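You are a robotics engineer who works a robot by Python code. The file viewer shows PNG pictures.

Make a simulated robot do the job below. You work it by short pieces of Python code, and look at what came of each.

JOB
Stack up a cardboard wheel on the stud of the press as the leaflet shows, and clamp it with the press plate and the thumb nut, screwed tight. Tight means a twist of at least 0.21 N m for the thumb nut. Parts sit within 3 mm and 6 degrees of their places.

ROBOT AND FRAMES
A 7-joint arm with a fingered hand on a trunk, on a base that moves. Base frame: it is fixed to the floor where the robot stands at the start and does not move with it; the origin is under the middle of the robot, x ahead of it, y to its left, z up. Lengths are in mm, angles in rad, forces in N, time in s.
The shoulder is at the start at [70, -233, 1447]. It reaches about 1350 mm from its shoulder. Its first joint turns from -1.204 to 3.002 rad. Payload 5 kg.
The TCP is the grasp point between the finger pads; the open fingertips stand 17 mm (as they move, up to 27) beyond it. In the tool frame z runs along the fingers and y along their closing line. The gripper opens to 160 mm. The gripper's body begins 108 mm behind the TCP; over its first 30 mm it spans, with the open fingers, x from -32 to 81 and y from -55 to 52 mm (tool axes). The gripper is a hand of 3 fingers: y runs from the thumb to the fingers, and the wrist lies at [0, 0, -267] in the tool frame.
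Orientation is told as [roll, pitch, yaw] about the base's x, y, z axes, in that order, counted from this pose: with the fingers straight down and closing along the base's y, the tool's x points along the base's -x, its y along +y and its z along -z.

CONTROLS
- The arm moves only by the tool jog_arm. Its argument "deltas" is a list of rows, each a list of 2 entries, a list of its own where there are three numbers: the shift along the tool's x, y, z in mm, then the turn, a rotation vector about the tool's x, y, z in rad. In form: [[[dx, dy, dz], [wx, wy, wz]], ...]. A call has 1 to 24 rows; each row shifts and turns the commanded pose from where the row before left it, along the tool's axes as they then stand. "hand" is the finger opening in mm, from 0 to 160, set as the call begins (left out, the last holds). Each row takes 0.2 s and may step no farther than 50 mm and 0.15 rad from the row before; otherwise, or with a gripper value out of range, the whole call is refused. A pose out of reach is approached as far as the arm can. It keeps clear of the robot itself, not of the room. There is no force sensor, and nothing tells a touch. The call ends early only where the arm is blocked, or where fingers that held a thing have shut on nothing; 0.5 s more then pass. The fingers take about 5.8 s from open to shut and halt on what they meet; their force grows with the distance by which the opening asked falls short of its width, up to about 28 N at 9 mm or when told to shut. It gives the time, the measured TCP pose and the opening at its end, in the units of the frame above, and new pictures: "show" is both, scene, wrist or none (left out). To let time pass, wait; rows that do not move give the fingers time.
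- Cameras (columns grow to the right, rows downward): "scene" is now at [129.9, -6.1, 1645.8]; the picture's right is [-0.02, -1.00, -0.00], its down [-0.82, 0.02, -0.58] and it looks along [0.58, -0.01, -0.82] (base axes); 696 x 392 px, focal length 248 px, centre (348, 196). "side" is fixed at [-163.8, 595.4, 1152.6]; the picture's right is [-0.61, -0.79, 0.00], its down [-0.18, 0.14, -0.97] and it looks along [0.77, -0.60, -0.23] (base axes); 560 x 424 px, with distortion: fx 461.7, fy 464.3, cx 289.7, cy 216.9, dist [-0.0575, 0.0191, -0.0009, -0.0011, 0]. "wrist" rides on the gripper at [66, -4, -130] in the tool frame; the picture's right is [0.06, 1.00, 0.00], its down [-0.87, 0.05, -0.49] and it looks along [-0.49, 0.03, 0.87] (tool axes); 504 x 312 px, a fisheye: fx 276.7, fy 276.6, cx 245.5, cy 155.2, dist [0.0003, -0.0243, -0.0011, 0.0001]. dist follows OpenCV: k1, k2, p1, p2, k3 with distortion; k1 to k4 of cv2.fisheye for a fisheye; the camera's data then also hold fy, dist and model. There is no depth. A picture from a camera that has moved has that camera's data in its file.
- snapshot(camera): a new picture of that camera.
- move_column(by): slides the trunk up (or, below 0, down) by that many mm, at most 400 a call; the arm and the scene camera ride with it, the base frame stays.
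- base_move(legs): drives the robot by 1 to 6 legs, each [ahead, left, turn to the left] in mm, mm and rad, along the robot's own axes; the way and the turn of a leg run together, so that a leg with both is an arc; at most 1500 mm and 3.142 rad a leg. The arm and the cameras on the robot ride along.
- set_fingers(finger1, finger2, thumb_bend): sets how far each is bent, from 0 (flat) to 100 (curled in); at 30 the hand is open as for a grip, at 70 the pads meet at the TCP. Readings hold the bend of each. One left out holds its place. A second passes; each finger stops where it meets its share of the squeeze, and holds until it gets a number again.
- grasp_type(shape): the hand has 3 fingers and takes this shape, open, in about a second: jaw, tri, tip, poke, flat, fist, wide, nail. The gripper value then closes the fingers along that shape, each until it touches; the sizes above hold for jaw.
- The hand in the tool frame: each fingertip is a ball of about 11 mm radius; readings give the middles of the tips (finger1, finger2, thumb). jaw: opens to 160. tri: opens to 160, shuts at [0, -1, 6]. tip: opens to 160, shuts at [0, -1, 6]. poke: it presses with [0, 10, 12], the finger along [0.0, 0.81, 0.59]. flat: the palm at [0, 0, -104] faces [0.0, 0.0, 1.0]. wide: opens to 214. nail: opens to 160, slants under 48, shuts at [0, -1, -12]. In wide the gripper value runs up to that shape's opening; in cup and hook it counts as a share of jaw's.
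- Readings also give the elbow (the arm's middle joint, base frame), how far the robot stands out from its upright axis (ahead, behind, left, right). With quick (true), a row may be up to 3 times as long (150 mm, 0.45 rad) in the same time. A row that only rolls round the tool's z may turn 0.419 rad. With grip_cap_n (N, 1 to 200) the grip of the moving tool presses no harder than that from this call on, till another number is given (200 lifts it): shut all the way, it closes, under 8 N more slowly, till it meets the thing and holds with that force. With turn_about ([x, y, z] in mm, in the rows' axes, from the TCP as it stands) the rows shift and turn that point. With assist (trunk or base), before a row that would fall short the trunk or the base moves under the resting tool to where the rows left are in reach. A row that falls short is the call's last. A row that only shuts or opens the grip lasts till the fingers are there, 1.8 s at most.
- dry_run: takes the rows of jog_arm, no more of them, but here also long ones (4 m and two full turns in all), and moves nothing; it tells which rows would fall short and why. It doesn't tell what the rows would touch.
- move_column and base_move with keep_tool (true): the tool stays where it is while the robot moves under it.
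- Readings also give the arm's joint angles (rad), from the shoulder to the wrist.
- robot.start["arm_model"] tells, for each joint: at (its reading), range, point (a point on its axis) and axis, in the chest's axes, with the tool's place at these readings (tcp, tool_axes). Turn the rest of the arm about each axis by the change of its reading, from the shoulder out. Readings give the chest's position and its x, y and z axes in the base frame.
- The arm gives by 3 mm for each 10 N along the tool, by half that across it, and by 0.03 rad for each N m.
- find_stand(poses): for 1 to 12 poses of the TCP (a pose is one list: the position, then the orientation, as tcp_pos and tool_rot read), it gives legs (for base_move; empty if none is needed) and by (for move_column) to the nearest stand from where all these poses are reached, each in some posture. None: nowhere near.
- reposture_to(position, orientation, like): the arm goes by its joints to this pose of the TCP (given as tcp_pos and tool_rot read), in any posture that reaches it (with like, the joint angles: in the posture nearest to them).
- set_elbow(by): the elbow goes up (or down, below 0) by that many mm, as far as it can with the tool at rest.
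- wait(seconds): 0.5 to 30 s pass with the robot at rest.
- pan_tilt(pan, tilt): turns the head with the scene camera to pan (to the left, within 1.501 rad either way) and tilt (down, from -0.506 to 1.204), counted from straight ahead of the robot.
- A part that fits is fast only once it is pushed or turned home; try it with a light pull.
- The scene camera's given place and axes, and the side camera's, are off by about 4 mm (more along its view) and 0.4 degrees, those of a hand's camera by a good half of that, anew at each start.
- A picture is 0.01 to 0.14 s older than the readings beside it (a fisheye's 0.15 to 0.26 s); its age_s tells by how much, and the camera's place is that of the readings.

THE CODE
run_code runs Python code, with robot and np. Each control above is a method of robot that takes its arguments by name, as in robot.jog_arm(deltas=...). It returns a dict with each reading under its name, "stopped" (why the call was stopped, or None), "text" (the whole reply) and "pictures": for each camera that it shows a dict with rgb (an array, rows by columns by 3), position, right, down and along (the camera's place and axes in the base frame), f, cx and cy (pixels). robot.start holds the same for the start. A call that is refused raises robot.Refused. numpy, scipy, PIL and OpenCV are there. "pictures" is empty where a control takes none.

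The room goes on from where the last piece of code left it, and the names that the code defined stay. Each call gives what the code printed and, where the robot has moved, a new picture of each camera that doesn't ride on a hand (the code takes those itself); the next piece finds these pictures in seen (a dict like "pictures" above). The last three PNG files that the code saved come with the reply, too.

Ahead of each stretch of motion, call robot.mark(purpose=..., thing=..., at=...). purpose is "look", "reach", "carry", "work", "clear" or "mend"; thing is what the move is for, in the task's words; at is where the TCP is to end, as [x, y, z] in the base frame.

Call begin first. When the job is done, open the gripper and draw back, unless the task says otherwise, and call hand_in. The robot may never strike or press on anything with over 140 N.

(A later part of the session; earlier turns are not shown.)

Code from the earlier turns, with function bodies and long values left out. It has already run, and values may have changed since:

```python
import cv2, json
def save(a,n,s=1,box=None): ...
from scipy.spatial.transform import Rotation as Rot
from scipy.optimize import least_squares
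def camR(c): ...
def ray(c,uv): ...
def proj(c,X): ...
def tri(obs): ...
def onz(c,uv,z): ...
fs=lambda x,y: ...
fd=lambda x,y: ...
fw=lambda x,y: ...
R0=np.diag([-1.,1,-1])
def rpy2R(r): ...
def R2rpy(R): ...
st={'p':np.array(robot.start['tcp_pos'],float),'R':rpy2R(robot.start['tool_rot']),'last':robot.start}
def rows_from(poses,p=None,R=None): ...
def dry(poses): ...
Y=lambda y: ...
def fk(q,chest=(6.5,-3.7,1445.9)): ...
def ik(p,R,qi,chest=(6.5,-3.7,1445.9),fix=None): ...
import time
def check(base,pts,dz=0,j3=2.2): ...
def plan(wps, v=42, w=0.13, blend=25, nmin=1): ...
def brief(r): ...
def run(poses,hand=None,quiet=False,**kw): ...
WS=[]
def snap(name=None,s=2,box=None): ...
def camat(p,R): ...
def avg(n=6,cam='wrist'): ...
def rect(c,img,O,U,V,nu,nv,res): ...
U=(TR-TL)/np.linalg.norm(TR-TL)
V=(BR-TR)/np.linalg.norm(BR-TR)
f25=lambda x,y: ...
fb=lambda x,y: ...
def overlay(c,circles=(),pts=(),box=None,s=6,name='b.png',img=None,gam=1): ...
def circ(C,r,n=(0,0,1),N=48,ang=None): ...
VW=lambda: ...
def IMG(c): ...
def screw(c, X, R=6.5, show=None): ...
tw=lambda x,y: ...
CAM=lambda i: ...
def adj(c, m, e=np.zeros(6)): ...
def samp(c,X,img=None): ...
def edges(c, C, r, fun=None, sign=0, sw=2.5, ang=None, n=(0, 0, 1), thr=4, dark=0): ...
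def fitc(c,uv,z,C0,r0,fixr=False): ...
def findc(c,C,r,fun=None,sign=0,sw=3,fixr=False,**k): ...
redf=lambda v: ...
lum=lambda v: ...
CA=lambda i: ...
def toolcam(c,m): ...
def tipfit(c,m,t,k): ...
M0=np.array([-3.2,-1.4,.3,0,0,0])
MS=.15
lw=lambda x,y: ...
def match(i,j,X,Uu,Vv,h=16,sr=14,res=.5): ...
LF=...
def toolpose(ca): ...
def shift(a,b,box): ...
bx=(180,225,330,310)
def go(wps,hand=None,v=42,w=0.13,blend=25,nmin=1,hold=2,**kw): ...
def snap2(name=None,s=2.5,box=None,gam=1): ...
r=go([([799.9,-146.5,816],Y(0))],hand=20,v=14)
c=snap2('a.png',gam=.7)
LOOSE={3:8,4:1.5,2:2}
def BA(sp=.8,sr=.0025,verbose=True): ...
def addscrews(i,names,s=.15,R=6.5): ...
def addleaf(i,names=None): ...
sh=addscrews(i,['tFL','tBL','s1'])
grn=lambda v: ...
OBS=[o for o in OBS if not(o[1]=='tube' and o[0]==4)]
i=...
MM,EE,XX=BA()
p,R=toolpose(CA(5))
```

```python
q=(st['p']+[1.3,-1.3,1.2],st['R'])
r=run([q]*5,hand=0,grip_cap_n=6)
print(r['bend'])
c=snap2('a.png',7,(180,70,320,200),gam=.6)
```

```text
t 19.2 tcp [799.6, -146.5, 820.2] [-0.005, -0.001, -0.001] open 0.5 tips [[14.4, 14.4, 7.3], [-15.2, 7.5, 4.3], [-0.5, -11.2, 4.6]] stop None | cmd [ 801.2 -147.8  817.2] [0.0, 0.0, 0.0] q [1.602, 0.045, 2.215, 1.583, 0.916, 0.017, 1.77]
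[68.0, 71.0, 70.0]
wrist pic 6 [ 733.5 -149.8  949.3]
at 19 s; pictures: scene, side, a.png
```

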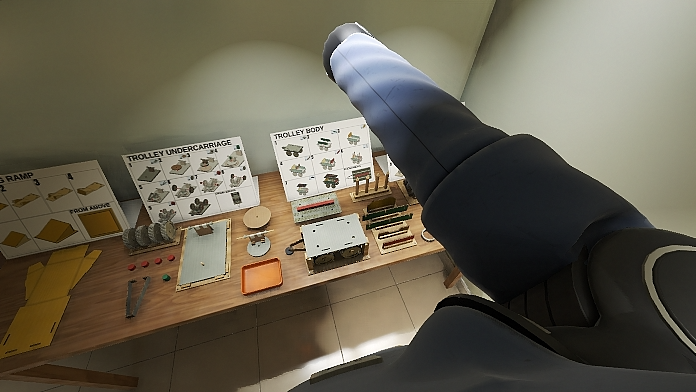

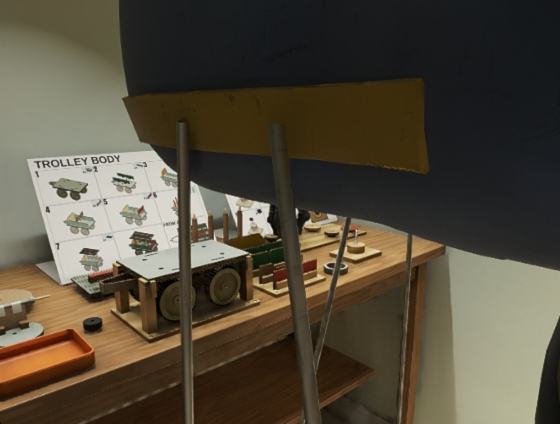

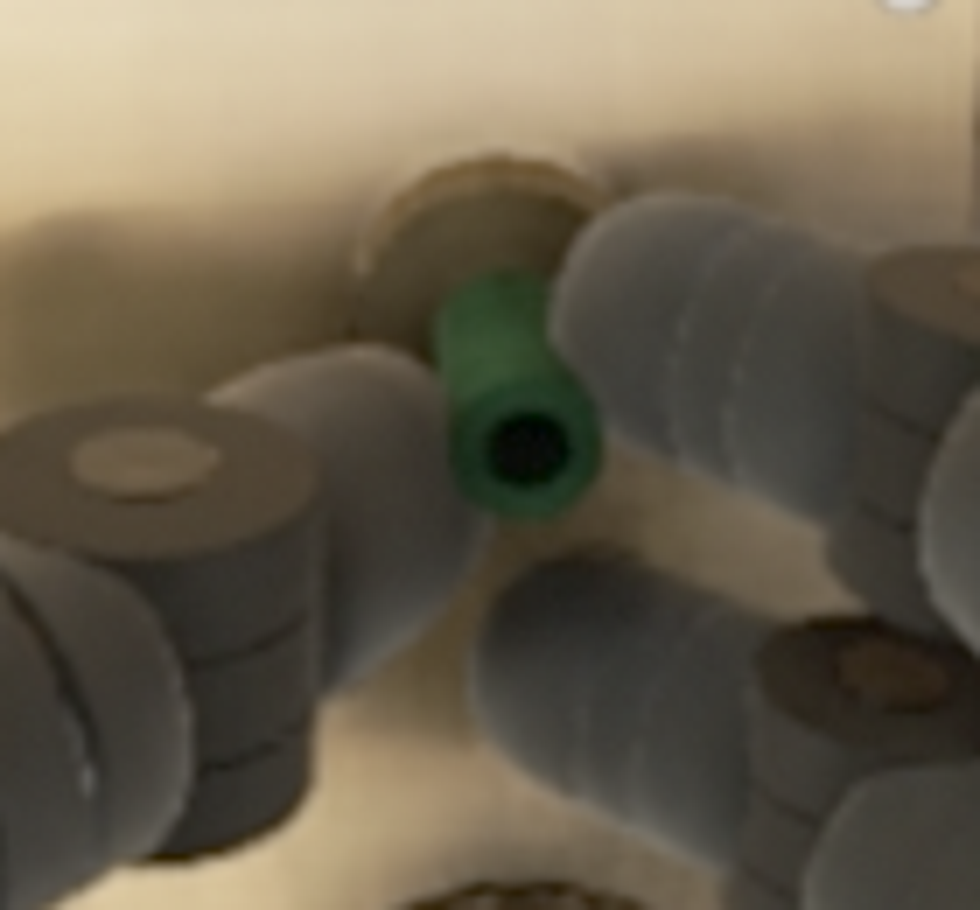

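```python
def addview(i,screws,extra={},leaf=True,verbose=False):
    global MM,EE,XX
    sh=addscrews(i,screws)
    if leaf:addleaf(i)
    for n,uv in extra.items(): OBS.append((i,n,np.array(uv),.3))
    MM,EE,XX=BA(verbose=verbose)
    p,R=toolpose(CA(i));print('view',i,'true',p,R2rpy(R)*1000,'true-cmd',p-WS[i]['cp'],'e',EE[i][:3],EE[i][3:]*1000)
    return sh
def track(j,i,n,h=12):
    o=[o for o in OBS if o[0]==j and o[1]==n][0];X=onz(CA(j),o[2],XX[n][2])
    mx,uv=match(j,i,X,np.array([1.,0,0]),np.array([0,1.,0]),h,6);print(n,round(mx,3),end=' ');return uv
addview(6,['tFL','tBL','s1'],{n:track(5,6,n) for n in('cL','cR','tBR')})
gch=lambda v:(v[...,1]-v[...,0])/(v[...,1]+v[...,0]+10)*100
gdf=lambda v:(v[...,1]-v[...,0])
def cdist(c,uv,C,n,r):
    d=ray(c,uv);t=((C-c['position'])@n)/(d@n);return np.linalg.norm(c['position']+d*t[:,None]-C,axis=1)-r
def tubefit(c,top,tilt=(0,0),L=23,ab=(120,260),at=(-80,80),show='a.png'):
    x=np.r_[top[:2],tilt,3.1,5.5];z=top[2]
    for sw in (2.5,1.2,.8):
        C=np.r_[x[:2],z];n=np.r_[x[2:4],1];n/=np.linalg.norm(n)
        e1=edges(c,C,x[4],grn,1,min(sw,2),n=n,thr=1.5)
        e2=edges(c,C-n*L,x[5],lambda v:v[...,0],1,sw,np.radians(np.arange(*ab,4)),n=n,thr=1.5)
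        e3=edges(c,C,x[5],lambda v:v[...,0],1,sw,np.radians(np.arange(*at,4)),n=n,thr=1.5)
        def f(x):
            C=np.r_[x[:2],z];n=np.r_[x[2:4],1];n/=np.linalg.norm(n)
            return np.r_[cdist(c,e1,C,n,x[4]),cdist(c,e2,C-n*L,n,x[5]),cdist(c,e3,C,n,x[5])]
        s=least_squares(f,x,loss='soft_l1',f_scale=.1);x=s.x
    C=np.r_[x[:2],z];n=np.r_[x[2:4],1];n/=np.linalg.norm(n)
    print('top',C,'bottom',C-n*L,'tilt deg',np.degrees(x[2:4]),'radii',x[4:],np.median(abs(s.fun)).round(3))
    u=proj(c,C-n*12).round().astype(int)
    im=overlay(c,[circ(C,x[5],n,24),circ(C,x[4],n,16),circ(C-n*L,x[5],n,24)],[C-n*L],(u[0]-25,u[1]-40,u[0]+25,u[1]+25),12,show,gam=.55)
    return C,n,im
a=tubefit(CA(5),XX['tube']);b=tubefit(CA(6),XX['tube']+[0,1,0],ab=(150,270),at=(-30,80))
save(np.hstack([a[2],b[2]]),'a.png')
```

```text
cL 0.97 cR 0.982 tBR 0.994 L2 L8 view 6 true [ 799.46 -146.28  819.01] [-4.85 -1.76 -2.36] true-cmd [-1.74  1.52  1.81] e [ 0.02  0.71 -0.09] [ 0.6   1.93 -0.86]
top [ 791.76 -146.11  821.35] bottom [ 791.57 -146.17  798.36] tilt deg [0.48 0.16] radii [3.12 5.64] 0.05
top [ 791.74 -144.79  821.35] bottom [ 791.7  -145.58  798.37] tilt deg [0.1  1.97] radii [3.15 5.71] 0.075
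at 19 s; pictures: a.png
```

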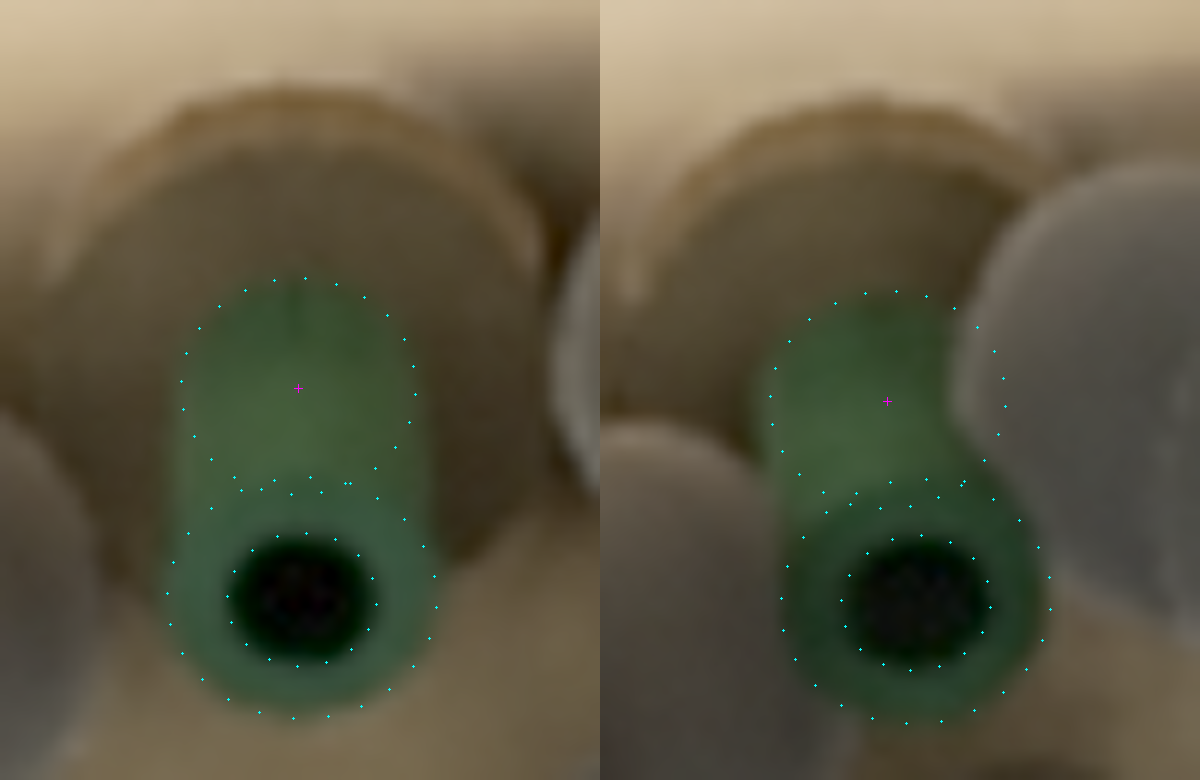

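```python
robot.mark(purpose='carry',thing='green hub tube',at=[659,-252,835])
r=go([(st['p']+[0,0,36],None)],v=12,hold=1)
c=snap2('a.png',7,(180,70,320,200),gam=.6)
```

```text
t 20.6 tcp [798.9, -145.9, 854.3] [-0.005, -0.003, -0.001] open 0.8 tips [[14.4, 14.4, 7.3], [-15.2, 7.5, 4.3], [-0.5, -11.2, 4.6]] stop None | cmd [ 801.2 -147.8  853.2] [0.0, 0.0, 0.0] q [1.648, 0.03, 2.187, 1.627, 0.941, 0.037, 1.751]
wrist pic 7 [ 732.9 -149.6  985.4]
at 21 s; pictures: scene, side, a.png
```

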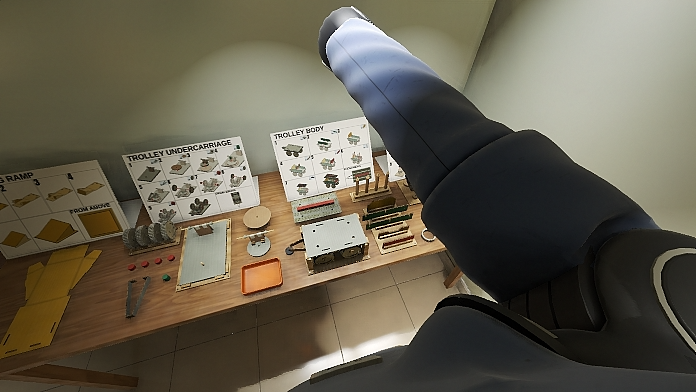

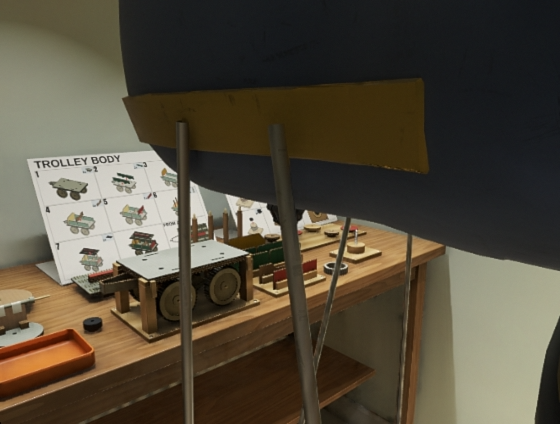

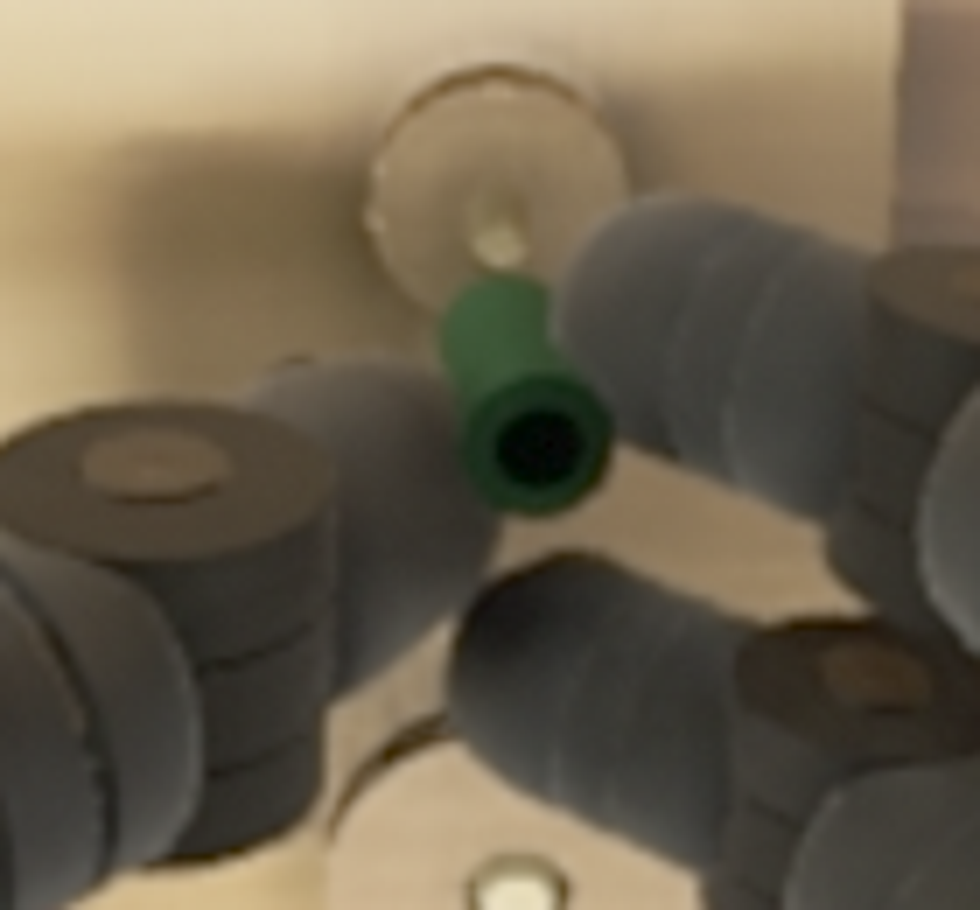

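```python
p6,R6=toolpose(CA(6));zt=(R6.T@(XX['tube']-p6))[2];print('tool z of top',zt)
def handcam(c):
    # camera in a frame with the TCP at the origin and the base's axes for an upright hand
    tc=toolcam(c,MM);d=dict(tc);M=R0@camR(tc);d.update(position=R0@tc['position'],right=M[:,0],down=M[:,1],along=M[:,2]);return d
def tubefit(c,top,tilt=(0,0),L=23,ab=(150,275),at=(-50,80),show='a.png',fun=lambda v:v[...,0]-.8*v[...,1]):
    x=np.r_[top[:2],tilt,3.1,5.8];z=top[2]
    for sw in (2.,1.2,.8):
        C=np.r_[x[:2],z];n=np.r_[x[2:4],1];n/=np.linalg.norm(n)
        e1=edges(c,C,x[4],grn,1,min(sw,2),n=n,thr=1.)
        e2=edges(c,C-n*L,x[5],fun,1,sw,np.radians(np.arange(*ab,3)),n=n,thr=1.)
        e3=edges(c,C,x[5],fun,1,sw,np.radians(np.arange(*at,3)),n=n,thr=1.)
        def f(x):
            C=np.r_[x[:2],z];n=np.r_[x[2:4],1];n/=np.linalg.norm(n)
            return np.r_[cdist(c,e1,C,n,x[4]),cdist(c,e2,C-n*L,n,x[5]),cdist(c,e3,C,n,x[5])]
        s=least_squares(f,x,loss='soft_l1',f_scale=.1);x=s.x
    C=np.r_[x[:2],z];n=np.r_[x[2:4],1];n/=np.linalg.norm(n)
    print('top',C,'bottom',C-n*L,'tilt deg',np.degrees(x[2:4]),'radii',x[4:],np.median(abs(s.fun)).round(3))
    u=proj(c,C-n*12).round().astype(int)
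    im=overlay(c,[circ(C,x[5],n,24),circ(C,x[4],n,16),circ(C-n*L,x[5],n,24)],[C-n*L],(u[0]-25,u[1]-40,u[0]+25,u[1]+25),12,show,gam=.55)
    return C,n,im
a=tubefit(CA(5),XX['tube'],ab=(90,270),at=(-90,90));tubefit(CA(5),XX['tube'])
b=tubefit(handcam(WS[7]),[-7.8,2.3,-zt],(0,.08))
save(np.hstack([a[2],b[2]]),'a.png')
print(XX['stud'])
ca=CA(1);u=proj(ca,XX['stud']-[0,0,30]).round().astype(int)
overlay(ca,[circ(XX['stud'],3,N=12),circ(XX['stud']-[0,0,39],3,N=12),circ(XX['stud']-[0,0,39],23)],[],(u[0]-35,u[1]-35,u[0]+35,u[1]+30),12,'b.png');
```

```text
tool z of top -2.359714748758464
top [ 791.75 -146.12  821.35] bottom [ 791.58 -146.1   798.36] tilt deg [ 0.43 -0.03] radii [3.12 5.64] 0.055
top [ 791.76 -146.1   821.35] bottom [ 791.57 -146.19  798.36] tilt deg [0.49 0.23] radii [3.12 5.6 ] 0.055
top [-7.84  2.3   2.36] bottom [ -7.39   0.43 -20.56] tilt deg [-1.14  4.67] radii [3.22 5.57] 0.064
[ 651.15 -252.2   850.26]
at 21 s; pictures: a.png, b.png
```

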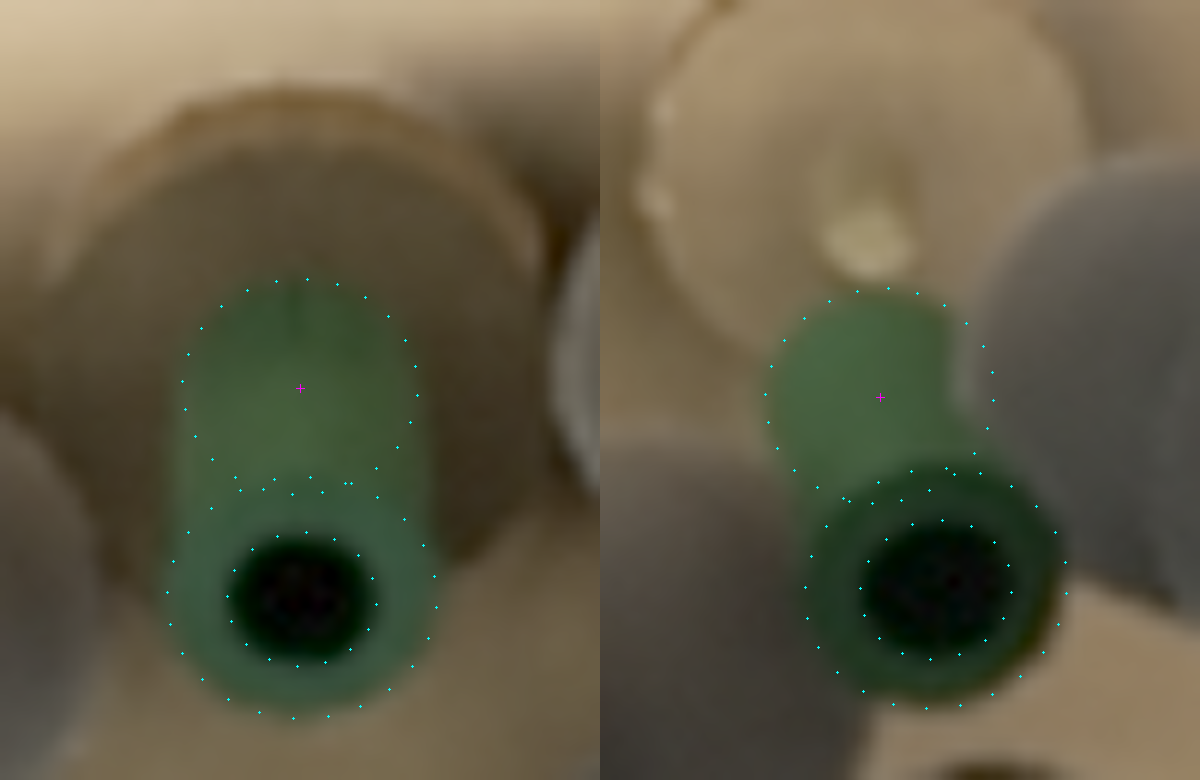

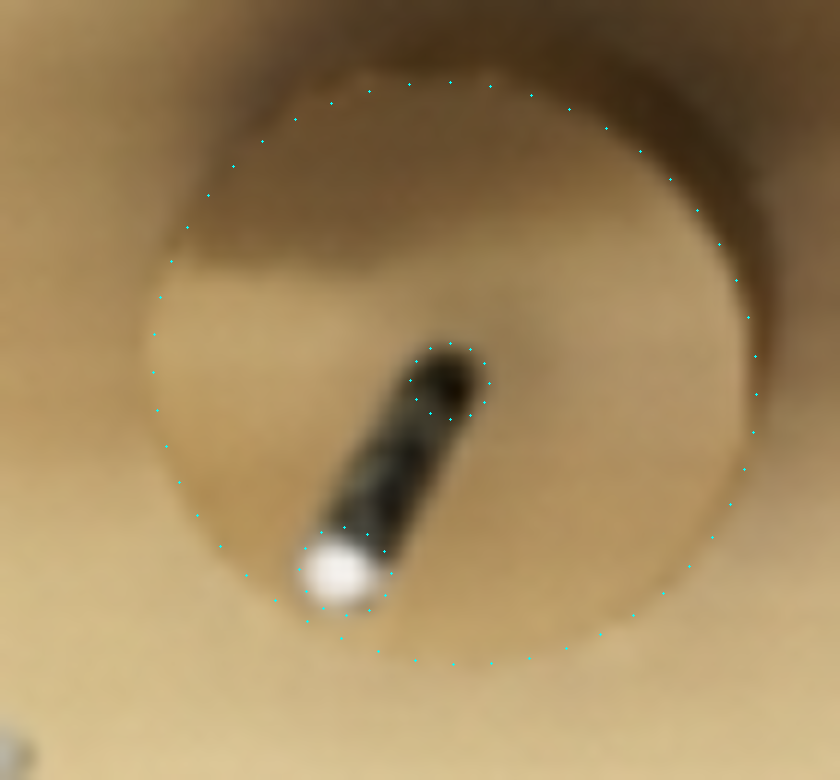

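```python
def upright(n,bias=(-.004,-.001,0)):
    # hand orientation (commanded) that makes the held axis n (hand frame) vertical
    n=np.array(n,float);n/=np.linalg.norm(n);a=np.cross(n,[0,0,1.]);G=Rot.from_rotvec(a/np.linalg.norm(a)*np.arcsin(np.linalg.norm(a))).as_matrix()
    return G,Rot.from_rotvec(-np.array(bias)).as_matrix()@G@R0
nT=np.r_[np.tan(np.radians([-1.55,4.55])),1];nT/=np.linalg.norm(nT)
Bh=b[0]-nT*23.3
G,Rc=upright(nT);print(G@Bh)
tgt=XX['stud']+[7,0,9]-G@Bh-[-1.4,1.6,1.0]
r=go([([770,-170,888],None),(tgt+[12,8,6],Rc),(tgt,Rc)],v=35)
c=snap2('a.png',gam=.7)
```

```text
[ -7.77   2.1  -20.55]
t 22.6 tcp [665.9, -255.2, 881.2] [0.082, 0.03, 0.002] open 0.0 tips [[15.5, 13.3, 6.7], [-15.2, 7.5, 4.3], [-0.5, -11.2, 4.6]] stop None | cmd [ 667.33 -255.89  878.82] [0.083, 0.028, 0.001] q [1.658, 0.22, 2.108, 1.773, 1.084, 0.012, 1.431]
wrist pic 8 [ 604.6 -270.2 1012.3]
at 23 s; pictures: scene, side, a.png
```

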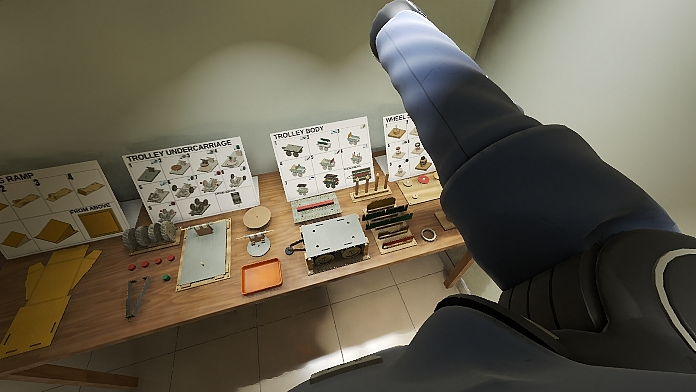

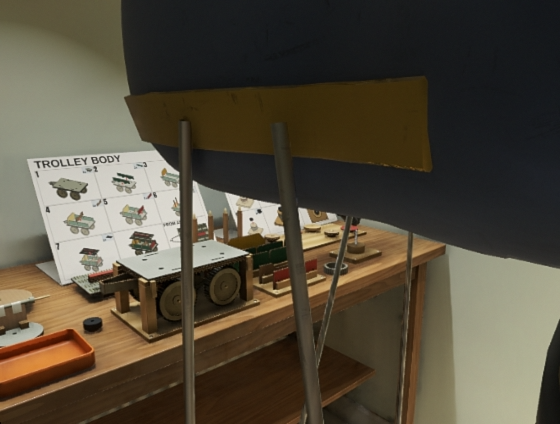

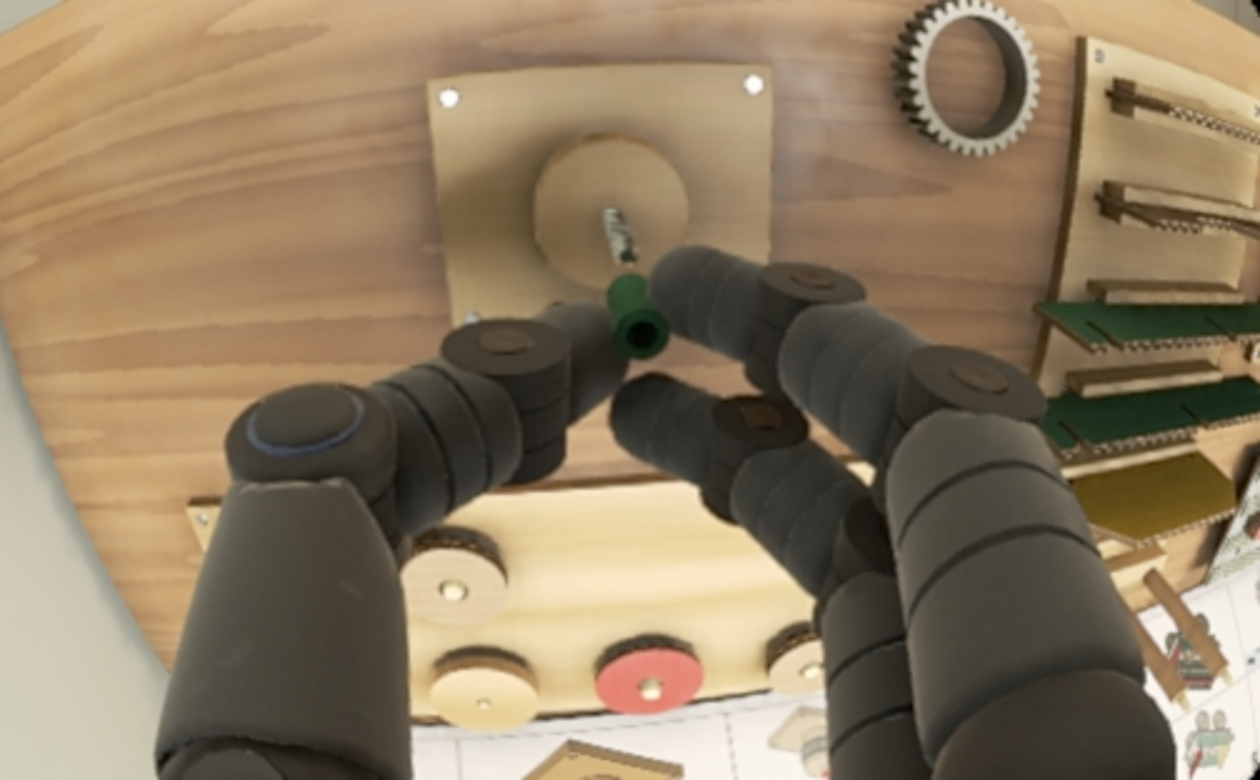

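```python
ex={}
for n,p in dict(cR=(453,592),rL=(650,690),tFR=(201,519)).items(): ex[n]=f25(*p)
C,r_,n,e,uv=findc(CA(8),XX['RL'],26.5,redf,-1);ex['RL']=proj(CA(8),C)
for i,p in {0:fw(419,240),1:f25(993,82),8:f25(1099,55)}.items(): OBS.append((i,'s3',screw(CA(i),onz(CA(i),p,790)) if i else np.array(p),.25 if i else .5))
ex['ring']=proj(CA(8),findc(CA(8),XX['ring'],23.5,lum,1,ang=np.radians(np.arange(0,360,3)))[0])
OBS=[o for o in OBS if not(o[1]=='ring' and o[0] in(0,1))]
for i in (0,1,8):
    C,r_,n,e,uv=findc(CA(i),XX['ring'],23.5,lum,1);print('ring',i,C,r_,n,e)
    if i<8: OBS.append((i,'ring',proj(CA(i),C),.25))
sh=addview(8,['pFL','pFR'],ex,verbose=True)
PC=np.mean([XX[n] for n in('pFL','pFR','pBL','pBR')],axis=0);print('press centre',PC)
b=tubefit(handcam(WS[8]),[-7.8,2.3,-zt],(0,.08),show=None)
ca=CA(8);u=proj(ca,XX['stud']-[0,0,20]).round().astype(int)
overlay(ca,[circ(XX['stud'],3,N=12),circ(XX['stud']-[0,0,39],3,N=12),circ(XX['stud']-[0,0,39],23.5)],[],(u[0]-40,u[1]-45,u[0]+40,u[1]+55),11,'b.png',gam=.7);
```

```text
ring 0 [ 591.56 -126.61  795.12] 22.61172483509742 96 0.11701932872183995
ring 1 [ 592.33 -126.42  795.12] 22.92600802341035 117 0.07790061325405517
ring 8 [ 593.11 -128.5   795.12] 22.83874506873643 119 0.05990932775833713
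-1 [-0.06 -1.68 -0.1 ] [-1.85 -0.07 -0.6 ] rms 0.26
0 [-0.32 -1.17 -0.41] [-1.03 -0.09 -0.52] rms 0.23
1 [ 0.52 -0.38  0.01] [ 0.04 -2.71  0.11] rms 0.23
2 [ 0.09 -0.02 -0.31] [-0.43  0.52  0.93] rms 0.01
3 [-0.95 -2.49  2.34] [ -1.36 -28.86  -4.19] rms 0.25
4 [ 0.73 -1.56  0.85] [-0.78 -0.86 -1.1 ] rms 0.12
5 [-0.44  0.14 -0.39] [0.53 1.31 0.74] rms 0.12
6 [ 0.16  0.63 -0.18] [ 0.46  1.85 -0.64] rms 0.05
8 [-0.52  0.67  0.28] [ 1.8  -0.17  0.57] rms 0.1
mount [-3.2 -1.4  0.3] [-0.67 -1.6   0.79]
{'RL': [880.2, -220.54, 799.25], 'RR': [815.84, -392.24, 799.25], 'cL': [871.5, -138.83, 805.86], 'cR': [807.6, -309.77, 805.9], 'pBL': [684.73, -201.85, 790.61], 'pBR': [693.91, -297.73, 790.61], 'pFL': [608.98, -209.02, 790.61], 'pFR': [618.2, -304.77, 790.61], 'rL': [880.2, -220.45, 803.44], 'rR': [815.17, -391.22, 806.3], 'ring': [592.35, -126.66, 794.45], 's1': [776.61, -42.55, 789.58], 's2': [821.72, 118.57, 789.58], 's3': [567.56, -60.99, 787.91], 'stud': [651.69, -252.73, 849.32], 'tBL': [897.0, -101.12, 786.81], 'tBR': [927.3, -417.32, 786.81], 'tFL': [761.33, -113.72, 786.81], 'tFR': [791.08, -429.84, 786.81], 'tube': [791.94, -146.11, 821.2]}
view 8 true [ 665.94 -254.99  881.18] [83.22 29.17  1.98] true-cmd [-1.39  0.91  2.36] e [-0.52  0.67  0.28] [ 1.8  -0.17  0.57]
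press centre [ 651.46 -253.34  790.61]
top [-7.83  2.32  2.36] bottom [ -7.25   0.45 -20.56] tilt deg [-1.46  4.69] radii [3.17 5.57] 0.047
at 23 s; pictures: b.png
```

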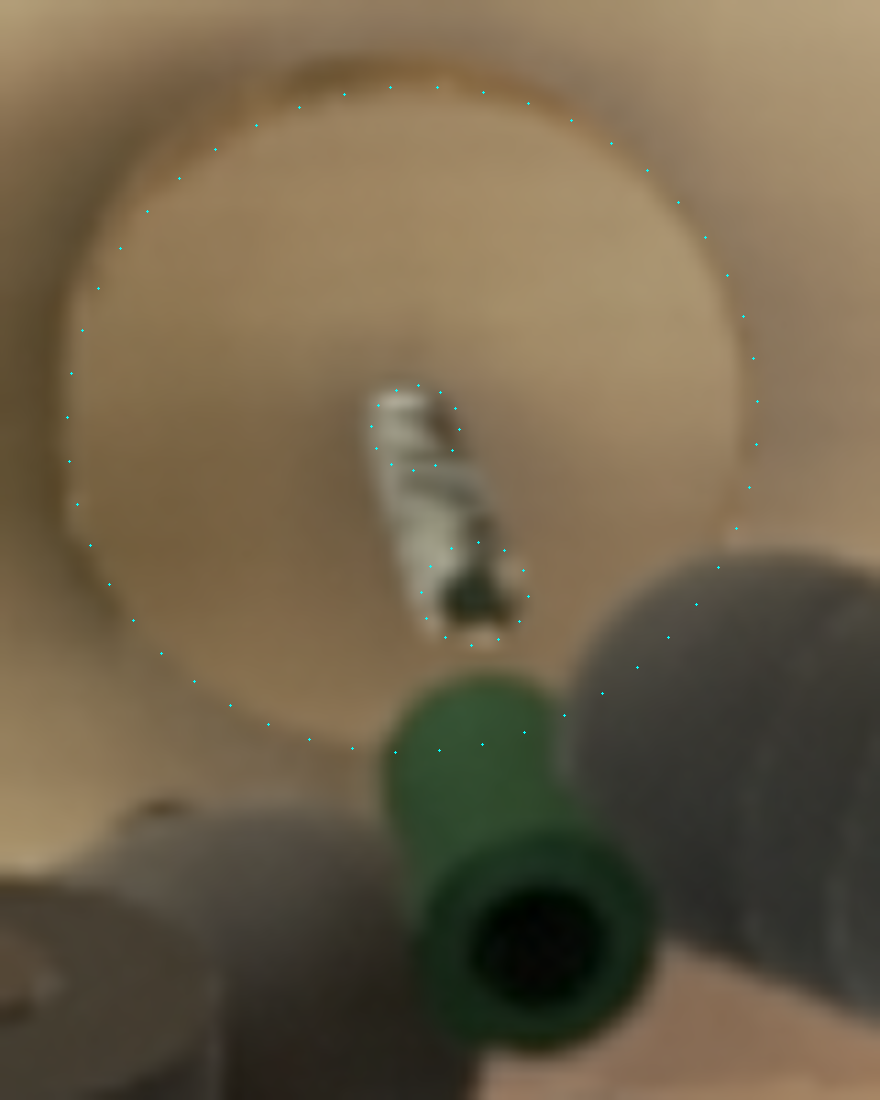

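```python
AXS=np.array([651.7,-253.1,849.6])
def resect(i,screws=('pFL','pFR','s3'),extra=(),pr=True):
    c=CAM(i);e=np.zeros(6)
    for it in range(2):
        ca=adj(c,MM,e);sh=[];ob=[(XX[n],screw(ca,XX[n],show=sh)) for n in screws]+list(extra)
        Xs=np.array([o[0] for o in ob]);uv=np.array([o[1] for o in ob])
        f=lambda e:np.r_[((proj(adj(c,MM,e),Xs)-uv)/.15).ravel(),e[:3]/.6,(e[3:]-E0)/.0018]
        s=least_squares(f,e,x_scale=[1,1,1,.005,.005,.005],loss='soft_l1',f_scale=2);e=s.x
    EE[i]=e;p,R=toolpose(CA(i));c['p']=p;c['R']=R
    if pr: print('view',i,'true',p,R2rpy(R)*1000,'true-cmd',p-c['cp'],'e',e[:3],e[3:]*1000,'res',np.round(s.fun[:-6]*.15,2))
    return p,R
E0=np.array([.001,.0005,0])
p,R=toolpose(CA(8));resect(8)
Bh=np.array([-7.2,.45,-20.8]);Bw=p+R@R0@Bh;print(Bw,np.degrees(R@R0@b[1]))
d=AXS+[0,0,1.5]-Bw;print(d)
r=go([(st['p']+d*[1,1,.5],None),(st['p']+d,None)],v=6,blend=3)
c=snap2();i=len(WS)-1
p,R=resect(i);Bw=p+R@R0@Bh;print('bottom - stud',Bw-AXS)
ca=CA(i);u=proj(ca,AXS-[0,0,20]).round().astype(int)
overlay(ca,[circ(AXS,3,N=12),circ(AXS-[0,0,39],3,N=12),circ(AXS-[0,0,39],23.2),circ(Bw,5.6,N=24)],[Bw],(u[0]-40,u[1]-45,u[0]+40,u[1]+50),11,'b.png',gam=.7);
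```

```text
view 8 true [ 666.05 -255.01  881.02] [83.4  30.3   1.92] true-cmd [-1.28  0.88  2.21] e [-0.27  0.63  0.2 ] [1.98 0.95 0.5 ] res [ 0.06 -0.03 -0.01  0.02 -0.02  0.  ]
[ 658.13 -252.83  860.71] [ 0.22 -0.09 57.3 ]
[-6.43 -0.27 -9.61]
t 23.9 tcp [659.8, -255.0, 870.9] [0.082, 0.03, 0.002] open 0.0 tips [[15.5, 13.3, 6.7], [-15.2, 7.5, 4.3], [-0.5, -11.2, 4.6]] stop None | cmd [ 660.89 -256.17  869.21] [0.083, 0.028, 0.001] q [1.644, 0.225, 2.119, 1.775, 1.079, -0.003, 1.424]
wrist pic 9 [ 597.1 -268.4 1003. ]
view 9 true [ 659.82 -255.58  871.58] [80.95 28.71  1.12] true-cmd [-1.08  0.59  2.37] e [ 0.78 -1.37 -0.01] [ 0.94 -0.33 -0.64] res [-0.2  -0.01  0.06  0.02  0.11  0.02]
bottom - stud [ 0.32 -0.36  1.5 ]
at 24 s; pictures: scene, side, b.png
```

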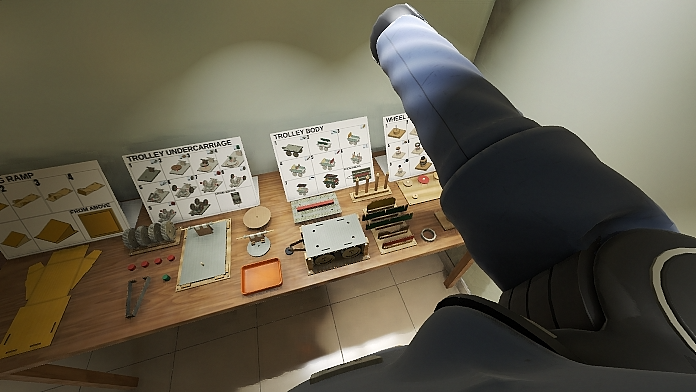

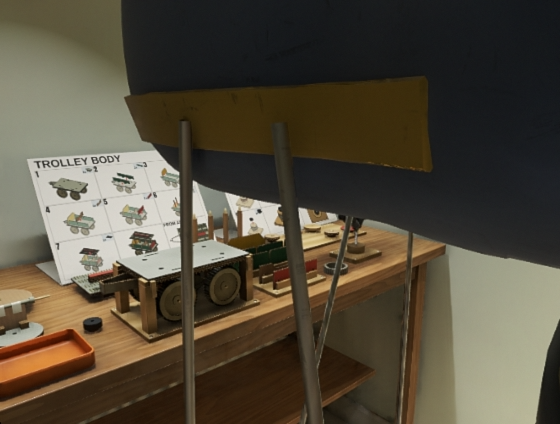

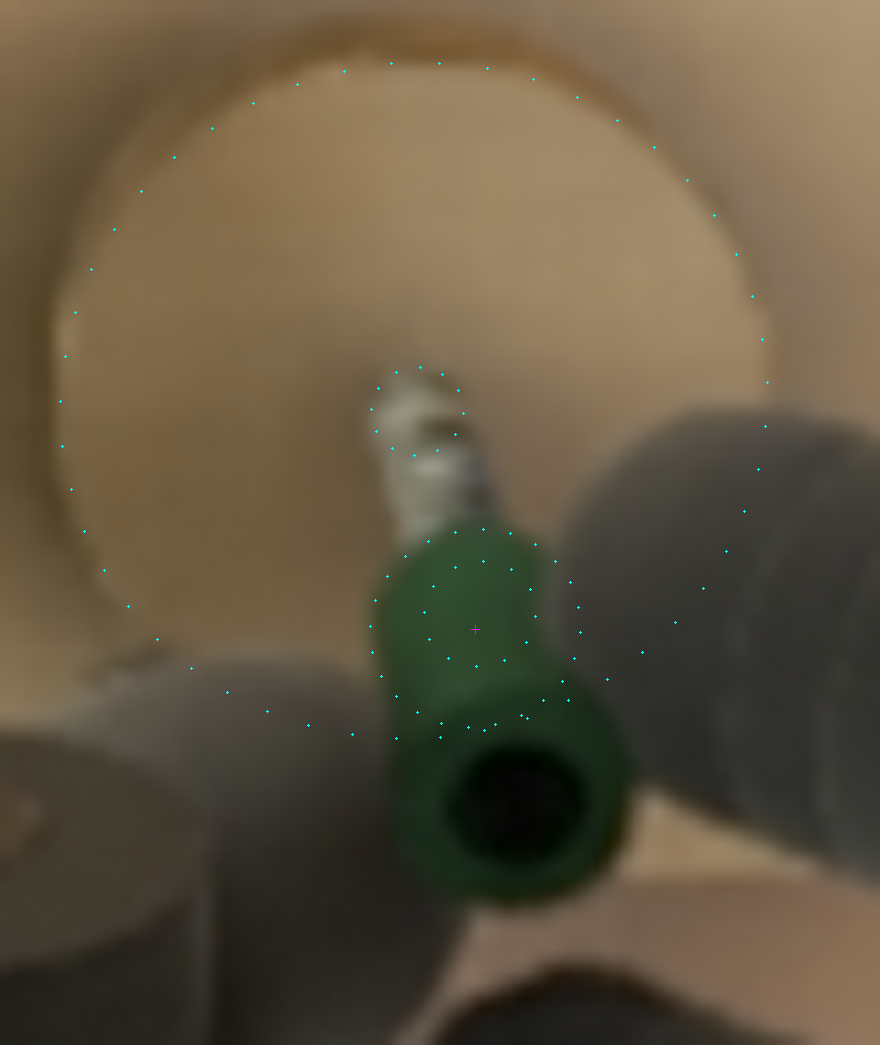

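```python
p0=st['p']+[-.25,.3,0]
r=run([(p0-[0,0,z],st['R']) for z in (.6,1.6,2.8,4.2,6,6)])
c=snap2();i=len(WS)-1
p,R=resect(i);Bw=p+R@R0@Bh;print('bottom - stud',Bw-AXS)
b2=tubefit(handcam(c),[-7.8,2.3,-zt],(0,.08),show='a.png')
```

```text
t 25.2 tcp [658.7, -255.2, 865.6] [0.082, 0.03, 0.002] open 0.0 tips [[15.5, 13.3, 6.7], [-15.2, 7.5, 4.3], [-0.5, -11.2, 4.6]] stop None | cmd [ 660.64 -255.87  863.21] [0.083, 0.028, 0.001] q [1.635, 0.227, 2.126, 1.77, 1.075, -0.009, 1.428]
wrist pic 10 [ 596.9 -270.1  995.4]
view 10 true [ 659.78 -255.78  865.45] [85.36 29.09  1.87] true-cmd [-0.86  0.09  2.24] e [ 1.01 -0.49  1.42] [ 1.64 -0.8   0.96] res [-0.02  0.02 -0.03  0.05  0.09 -0.03]
bottom - stud [ 0.28 -0.47 -4.62]
top [-7.85  1.87  2.36] bottom [ -7.7    0.41 -20.59] tilt deg [-0.36  3.65] radii [3.19 5.47] 0.058
at 25 s; pictures: scene, side, a.png
```

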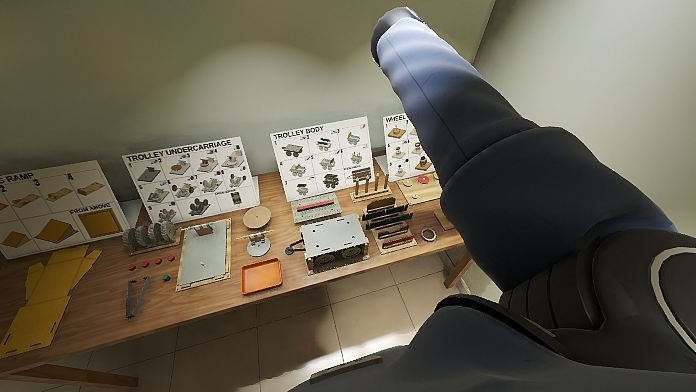

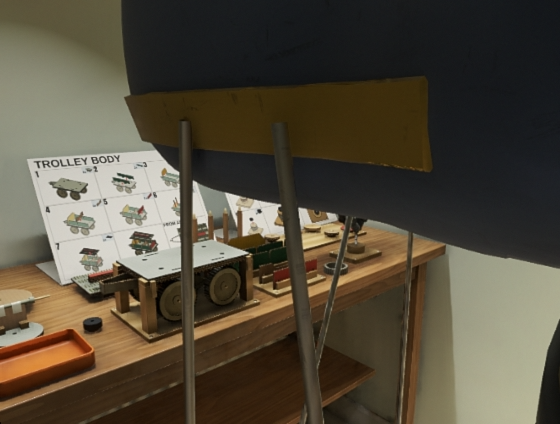

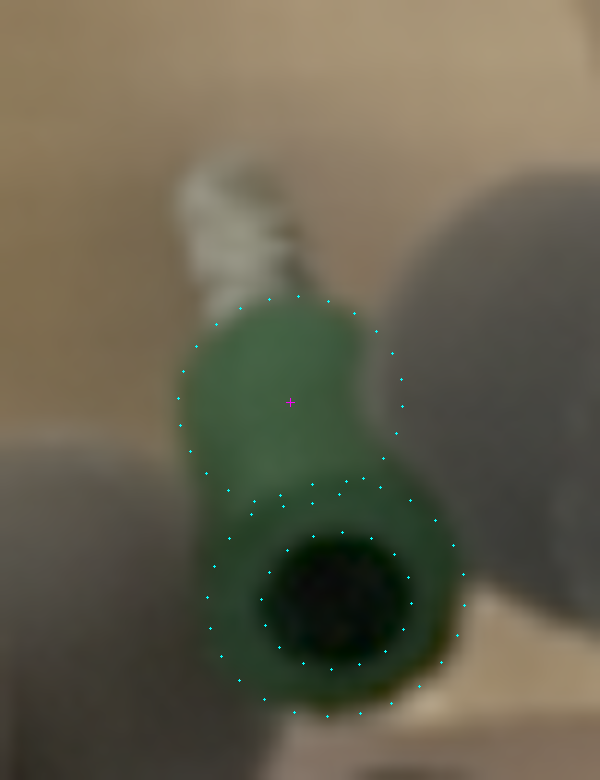

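```python
p0=st['p']+[-.2,.6,0]
r=go([(p0-[0,0,5],None),(p0-[0,0,33.3],None)],v=7,blend=2,hold=1)
c=snap2();i=len(WS)-1
p,R=resect(i);Bw=p+R@R0@Bh;print('bottom - stud',Bw-AXS)
save(255*(c['avg']/255)**.6,'a.png',8,(190,55,310,175))
b2=tubefit(handcam(c),[-7.8,2.,-zt],(0,.08),show='b.png')
```

```text
t 27.2 tcp [658.7, -253.7, 832.5] [0.082, 0.03, 0.002] open 0.0 tips [[15.5, 13.3, 6.7], [-15.2, 7.5, 4.3], [-0.5, -11.2, 4.6]] stop None | cmd [ 660.44 -255.27  829.91] [0.083, 0.028, 0.001] q [1.592, 0.237, 2.162, 1.73, 1.052, -0.035, 1.45]
wrist pic 11 [ 598.4 -267.5  964.3]
view 11 true [ 659.44 -254.56  832.19] [82.89 31.51  0.42] true-cmd [-1.    0.71  2.28] e [-0.55 -1.46 -0.55] [ 1.2   1.88 -1.22] res [-0.17 -0.09  0.07  0.01  0.09  0.07]
bottom - stud [ -0.11   0.71 -37.86]
top [-7.98  3.02  2.36] bottom [ -6.45   0.66 -20.47] tilt deg [-3.85  5.93] radii [2.79 6.58] 0.124
at 27 s; pictures: scene, side, a.png, b.png
```

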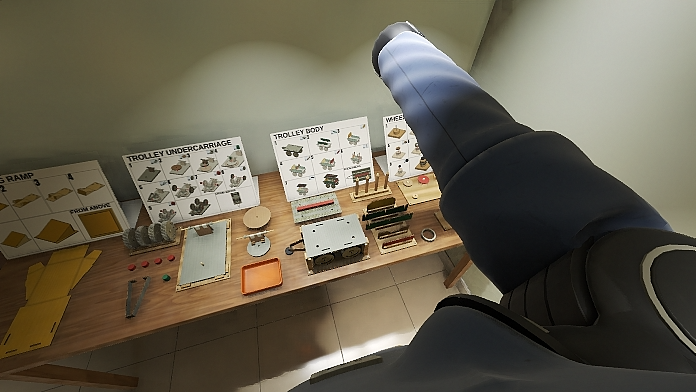

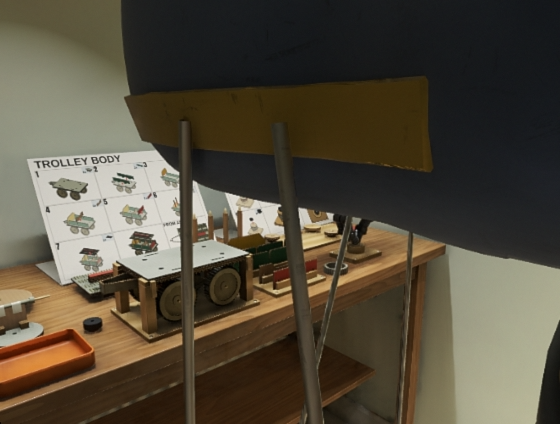

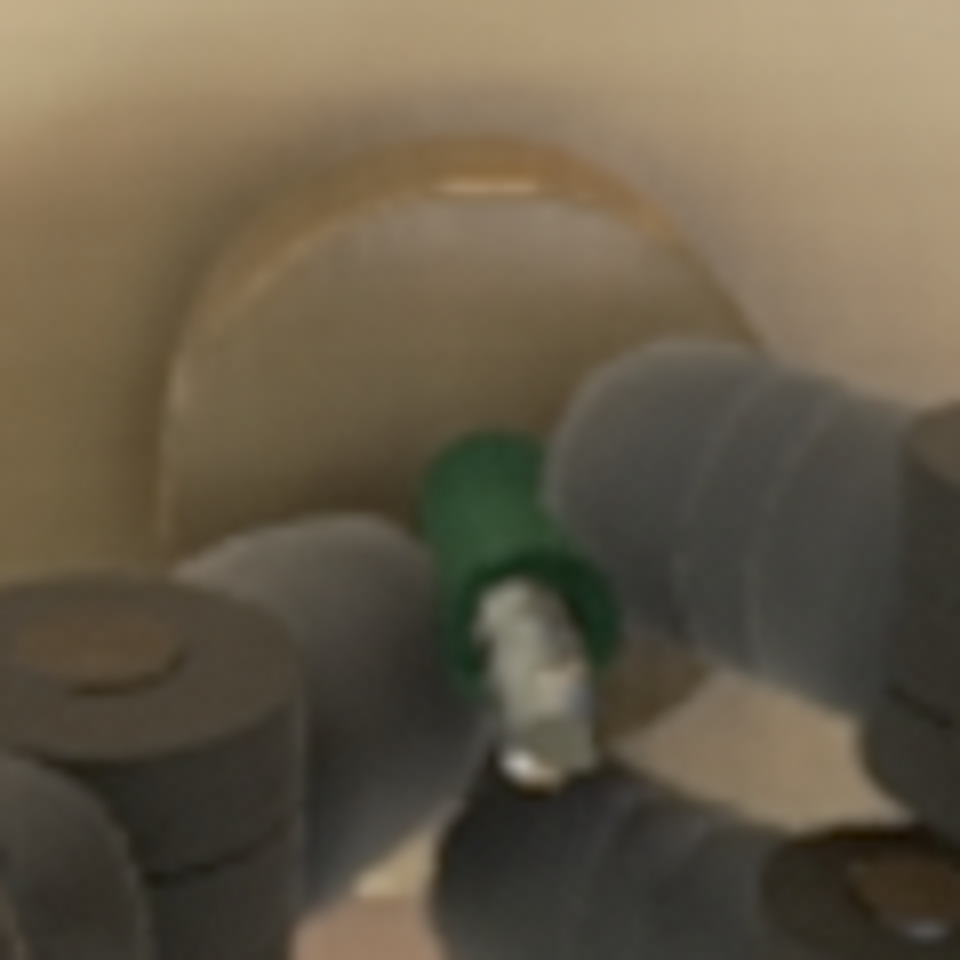

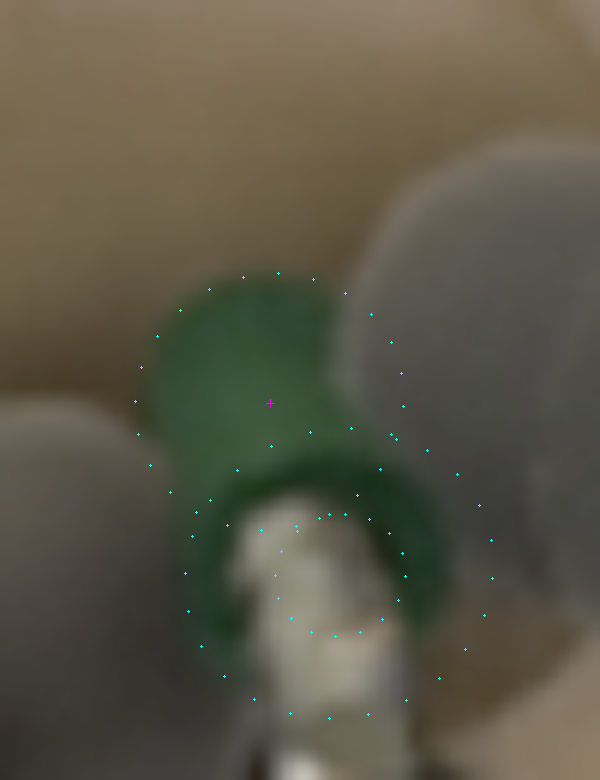

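```python
OFF=np.array([-1.5,1.2,2.0])
robot.mark(purpose='clear',thing='green hub tube',at=[660,-255,875])
r=run([(st['p'],st['R'])]*3,hand=18)
c=snap2('b.png',8,(190,55,310,175),gam=.6);resect(len(WS)-1)
robot.mark(purpose='reach',thing='first red disc',at=[816,-394,804])
tg=np.array([815.8,-392.2-1.6,828])-OFF
r=go([(st['p']+[0,0,52],None),(tg+[-25,20,32],Y(.08)),(tg,Y(.08))],hand=61,v=36,blend=15)
c=snap2('a.png',gam=.8)
```

```text
t 28.7 tcp [658.7, -254.6, 831.6] [0.082, 0.03, 0.002] open 18.6 tips [[14.7, 19.9, 6.6], [-14.6, 18.3, 6.8], [0.1, -21.9, 5.0]] stop None | cmd [ 660.44 -255.27  829.91] [0.083, 0.028, 0.001] q [1.592, 0.237, 2.162, 1.73, 1.052, -0.037, 1.45]
wrist pic 12 [ 598.  -268.   962.6]
view 12 true [ 659.49 -255.24  831.18] [83.45 30.8   0.72] true-cmd [-0.95  0.03  1.27] e [-0.18 -1.73  0.09] [ 2.19  1.48 -0.13] res [-0.19 -0.12  0.06  0.05  0.16  0.05]
t 31.2 tcp [815.6, -393.0, 827.7] [0.005, 0.003, 0.078] open 61.1 tips [[15.2, 41.2, 5.8], [-15.3, 40.7, 5.8], [0.3, -42.8, 5.0]] stop None | cmd [ 817.3 -395.   826. ] [0.0, 0.0, 0.08] q [1.529, 0.443, 2.154, 1.178, 1.026, 0.169, 1.637]
wrist pic 13 [ 751.1 -402.8  957.8]
at 31 s; pictures: scene, side, b.png, a.png
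```

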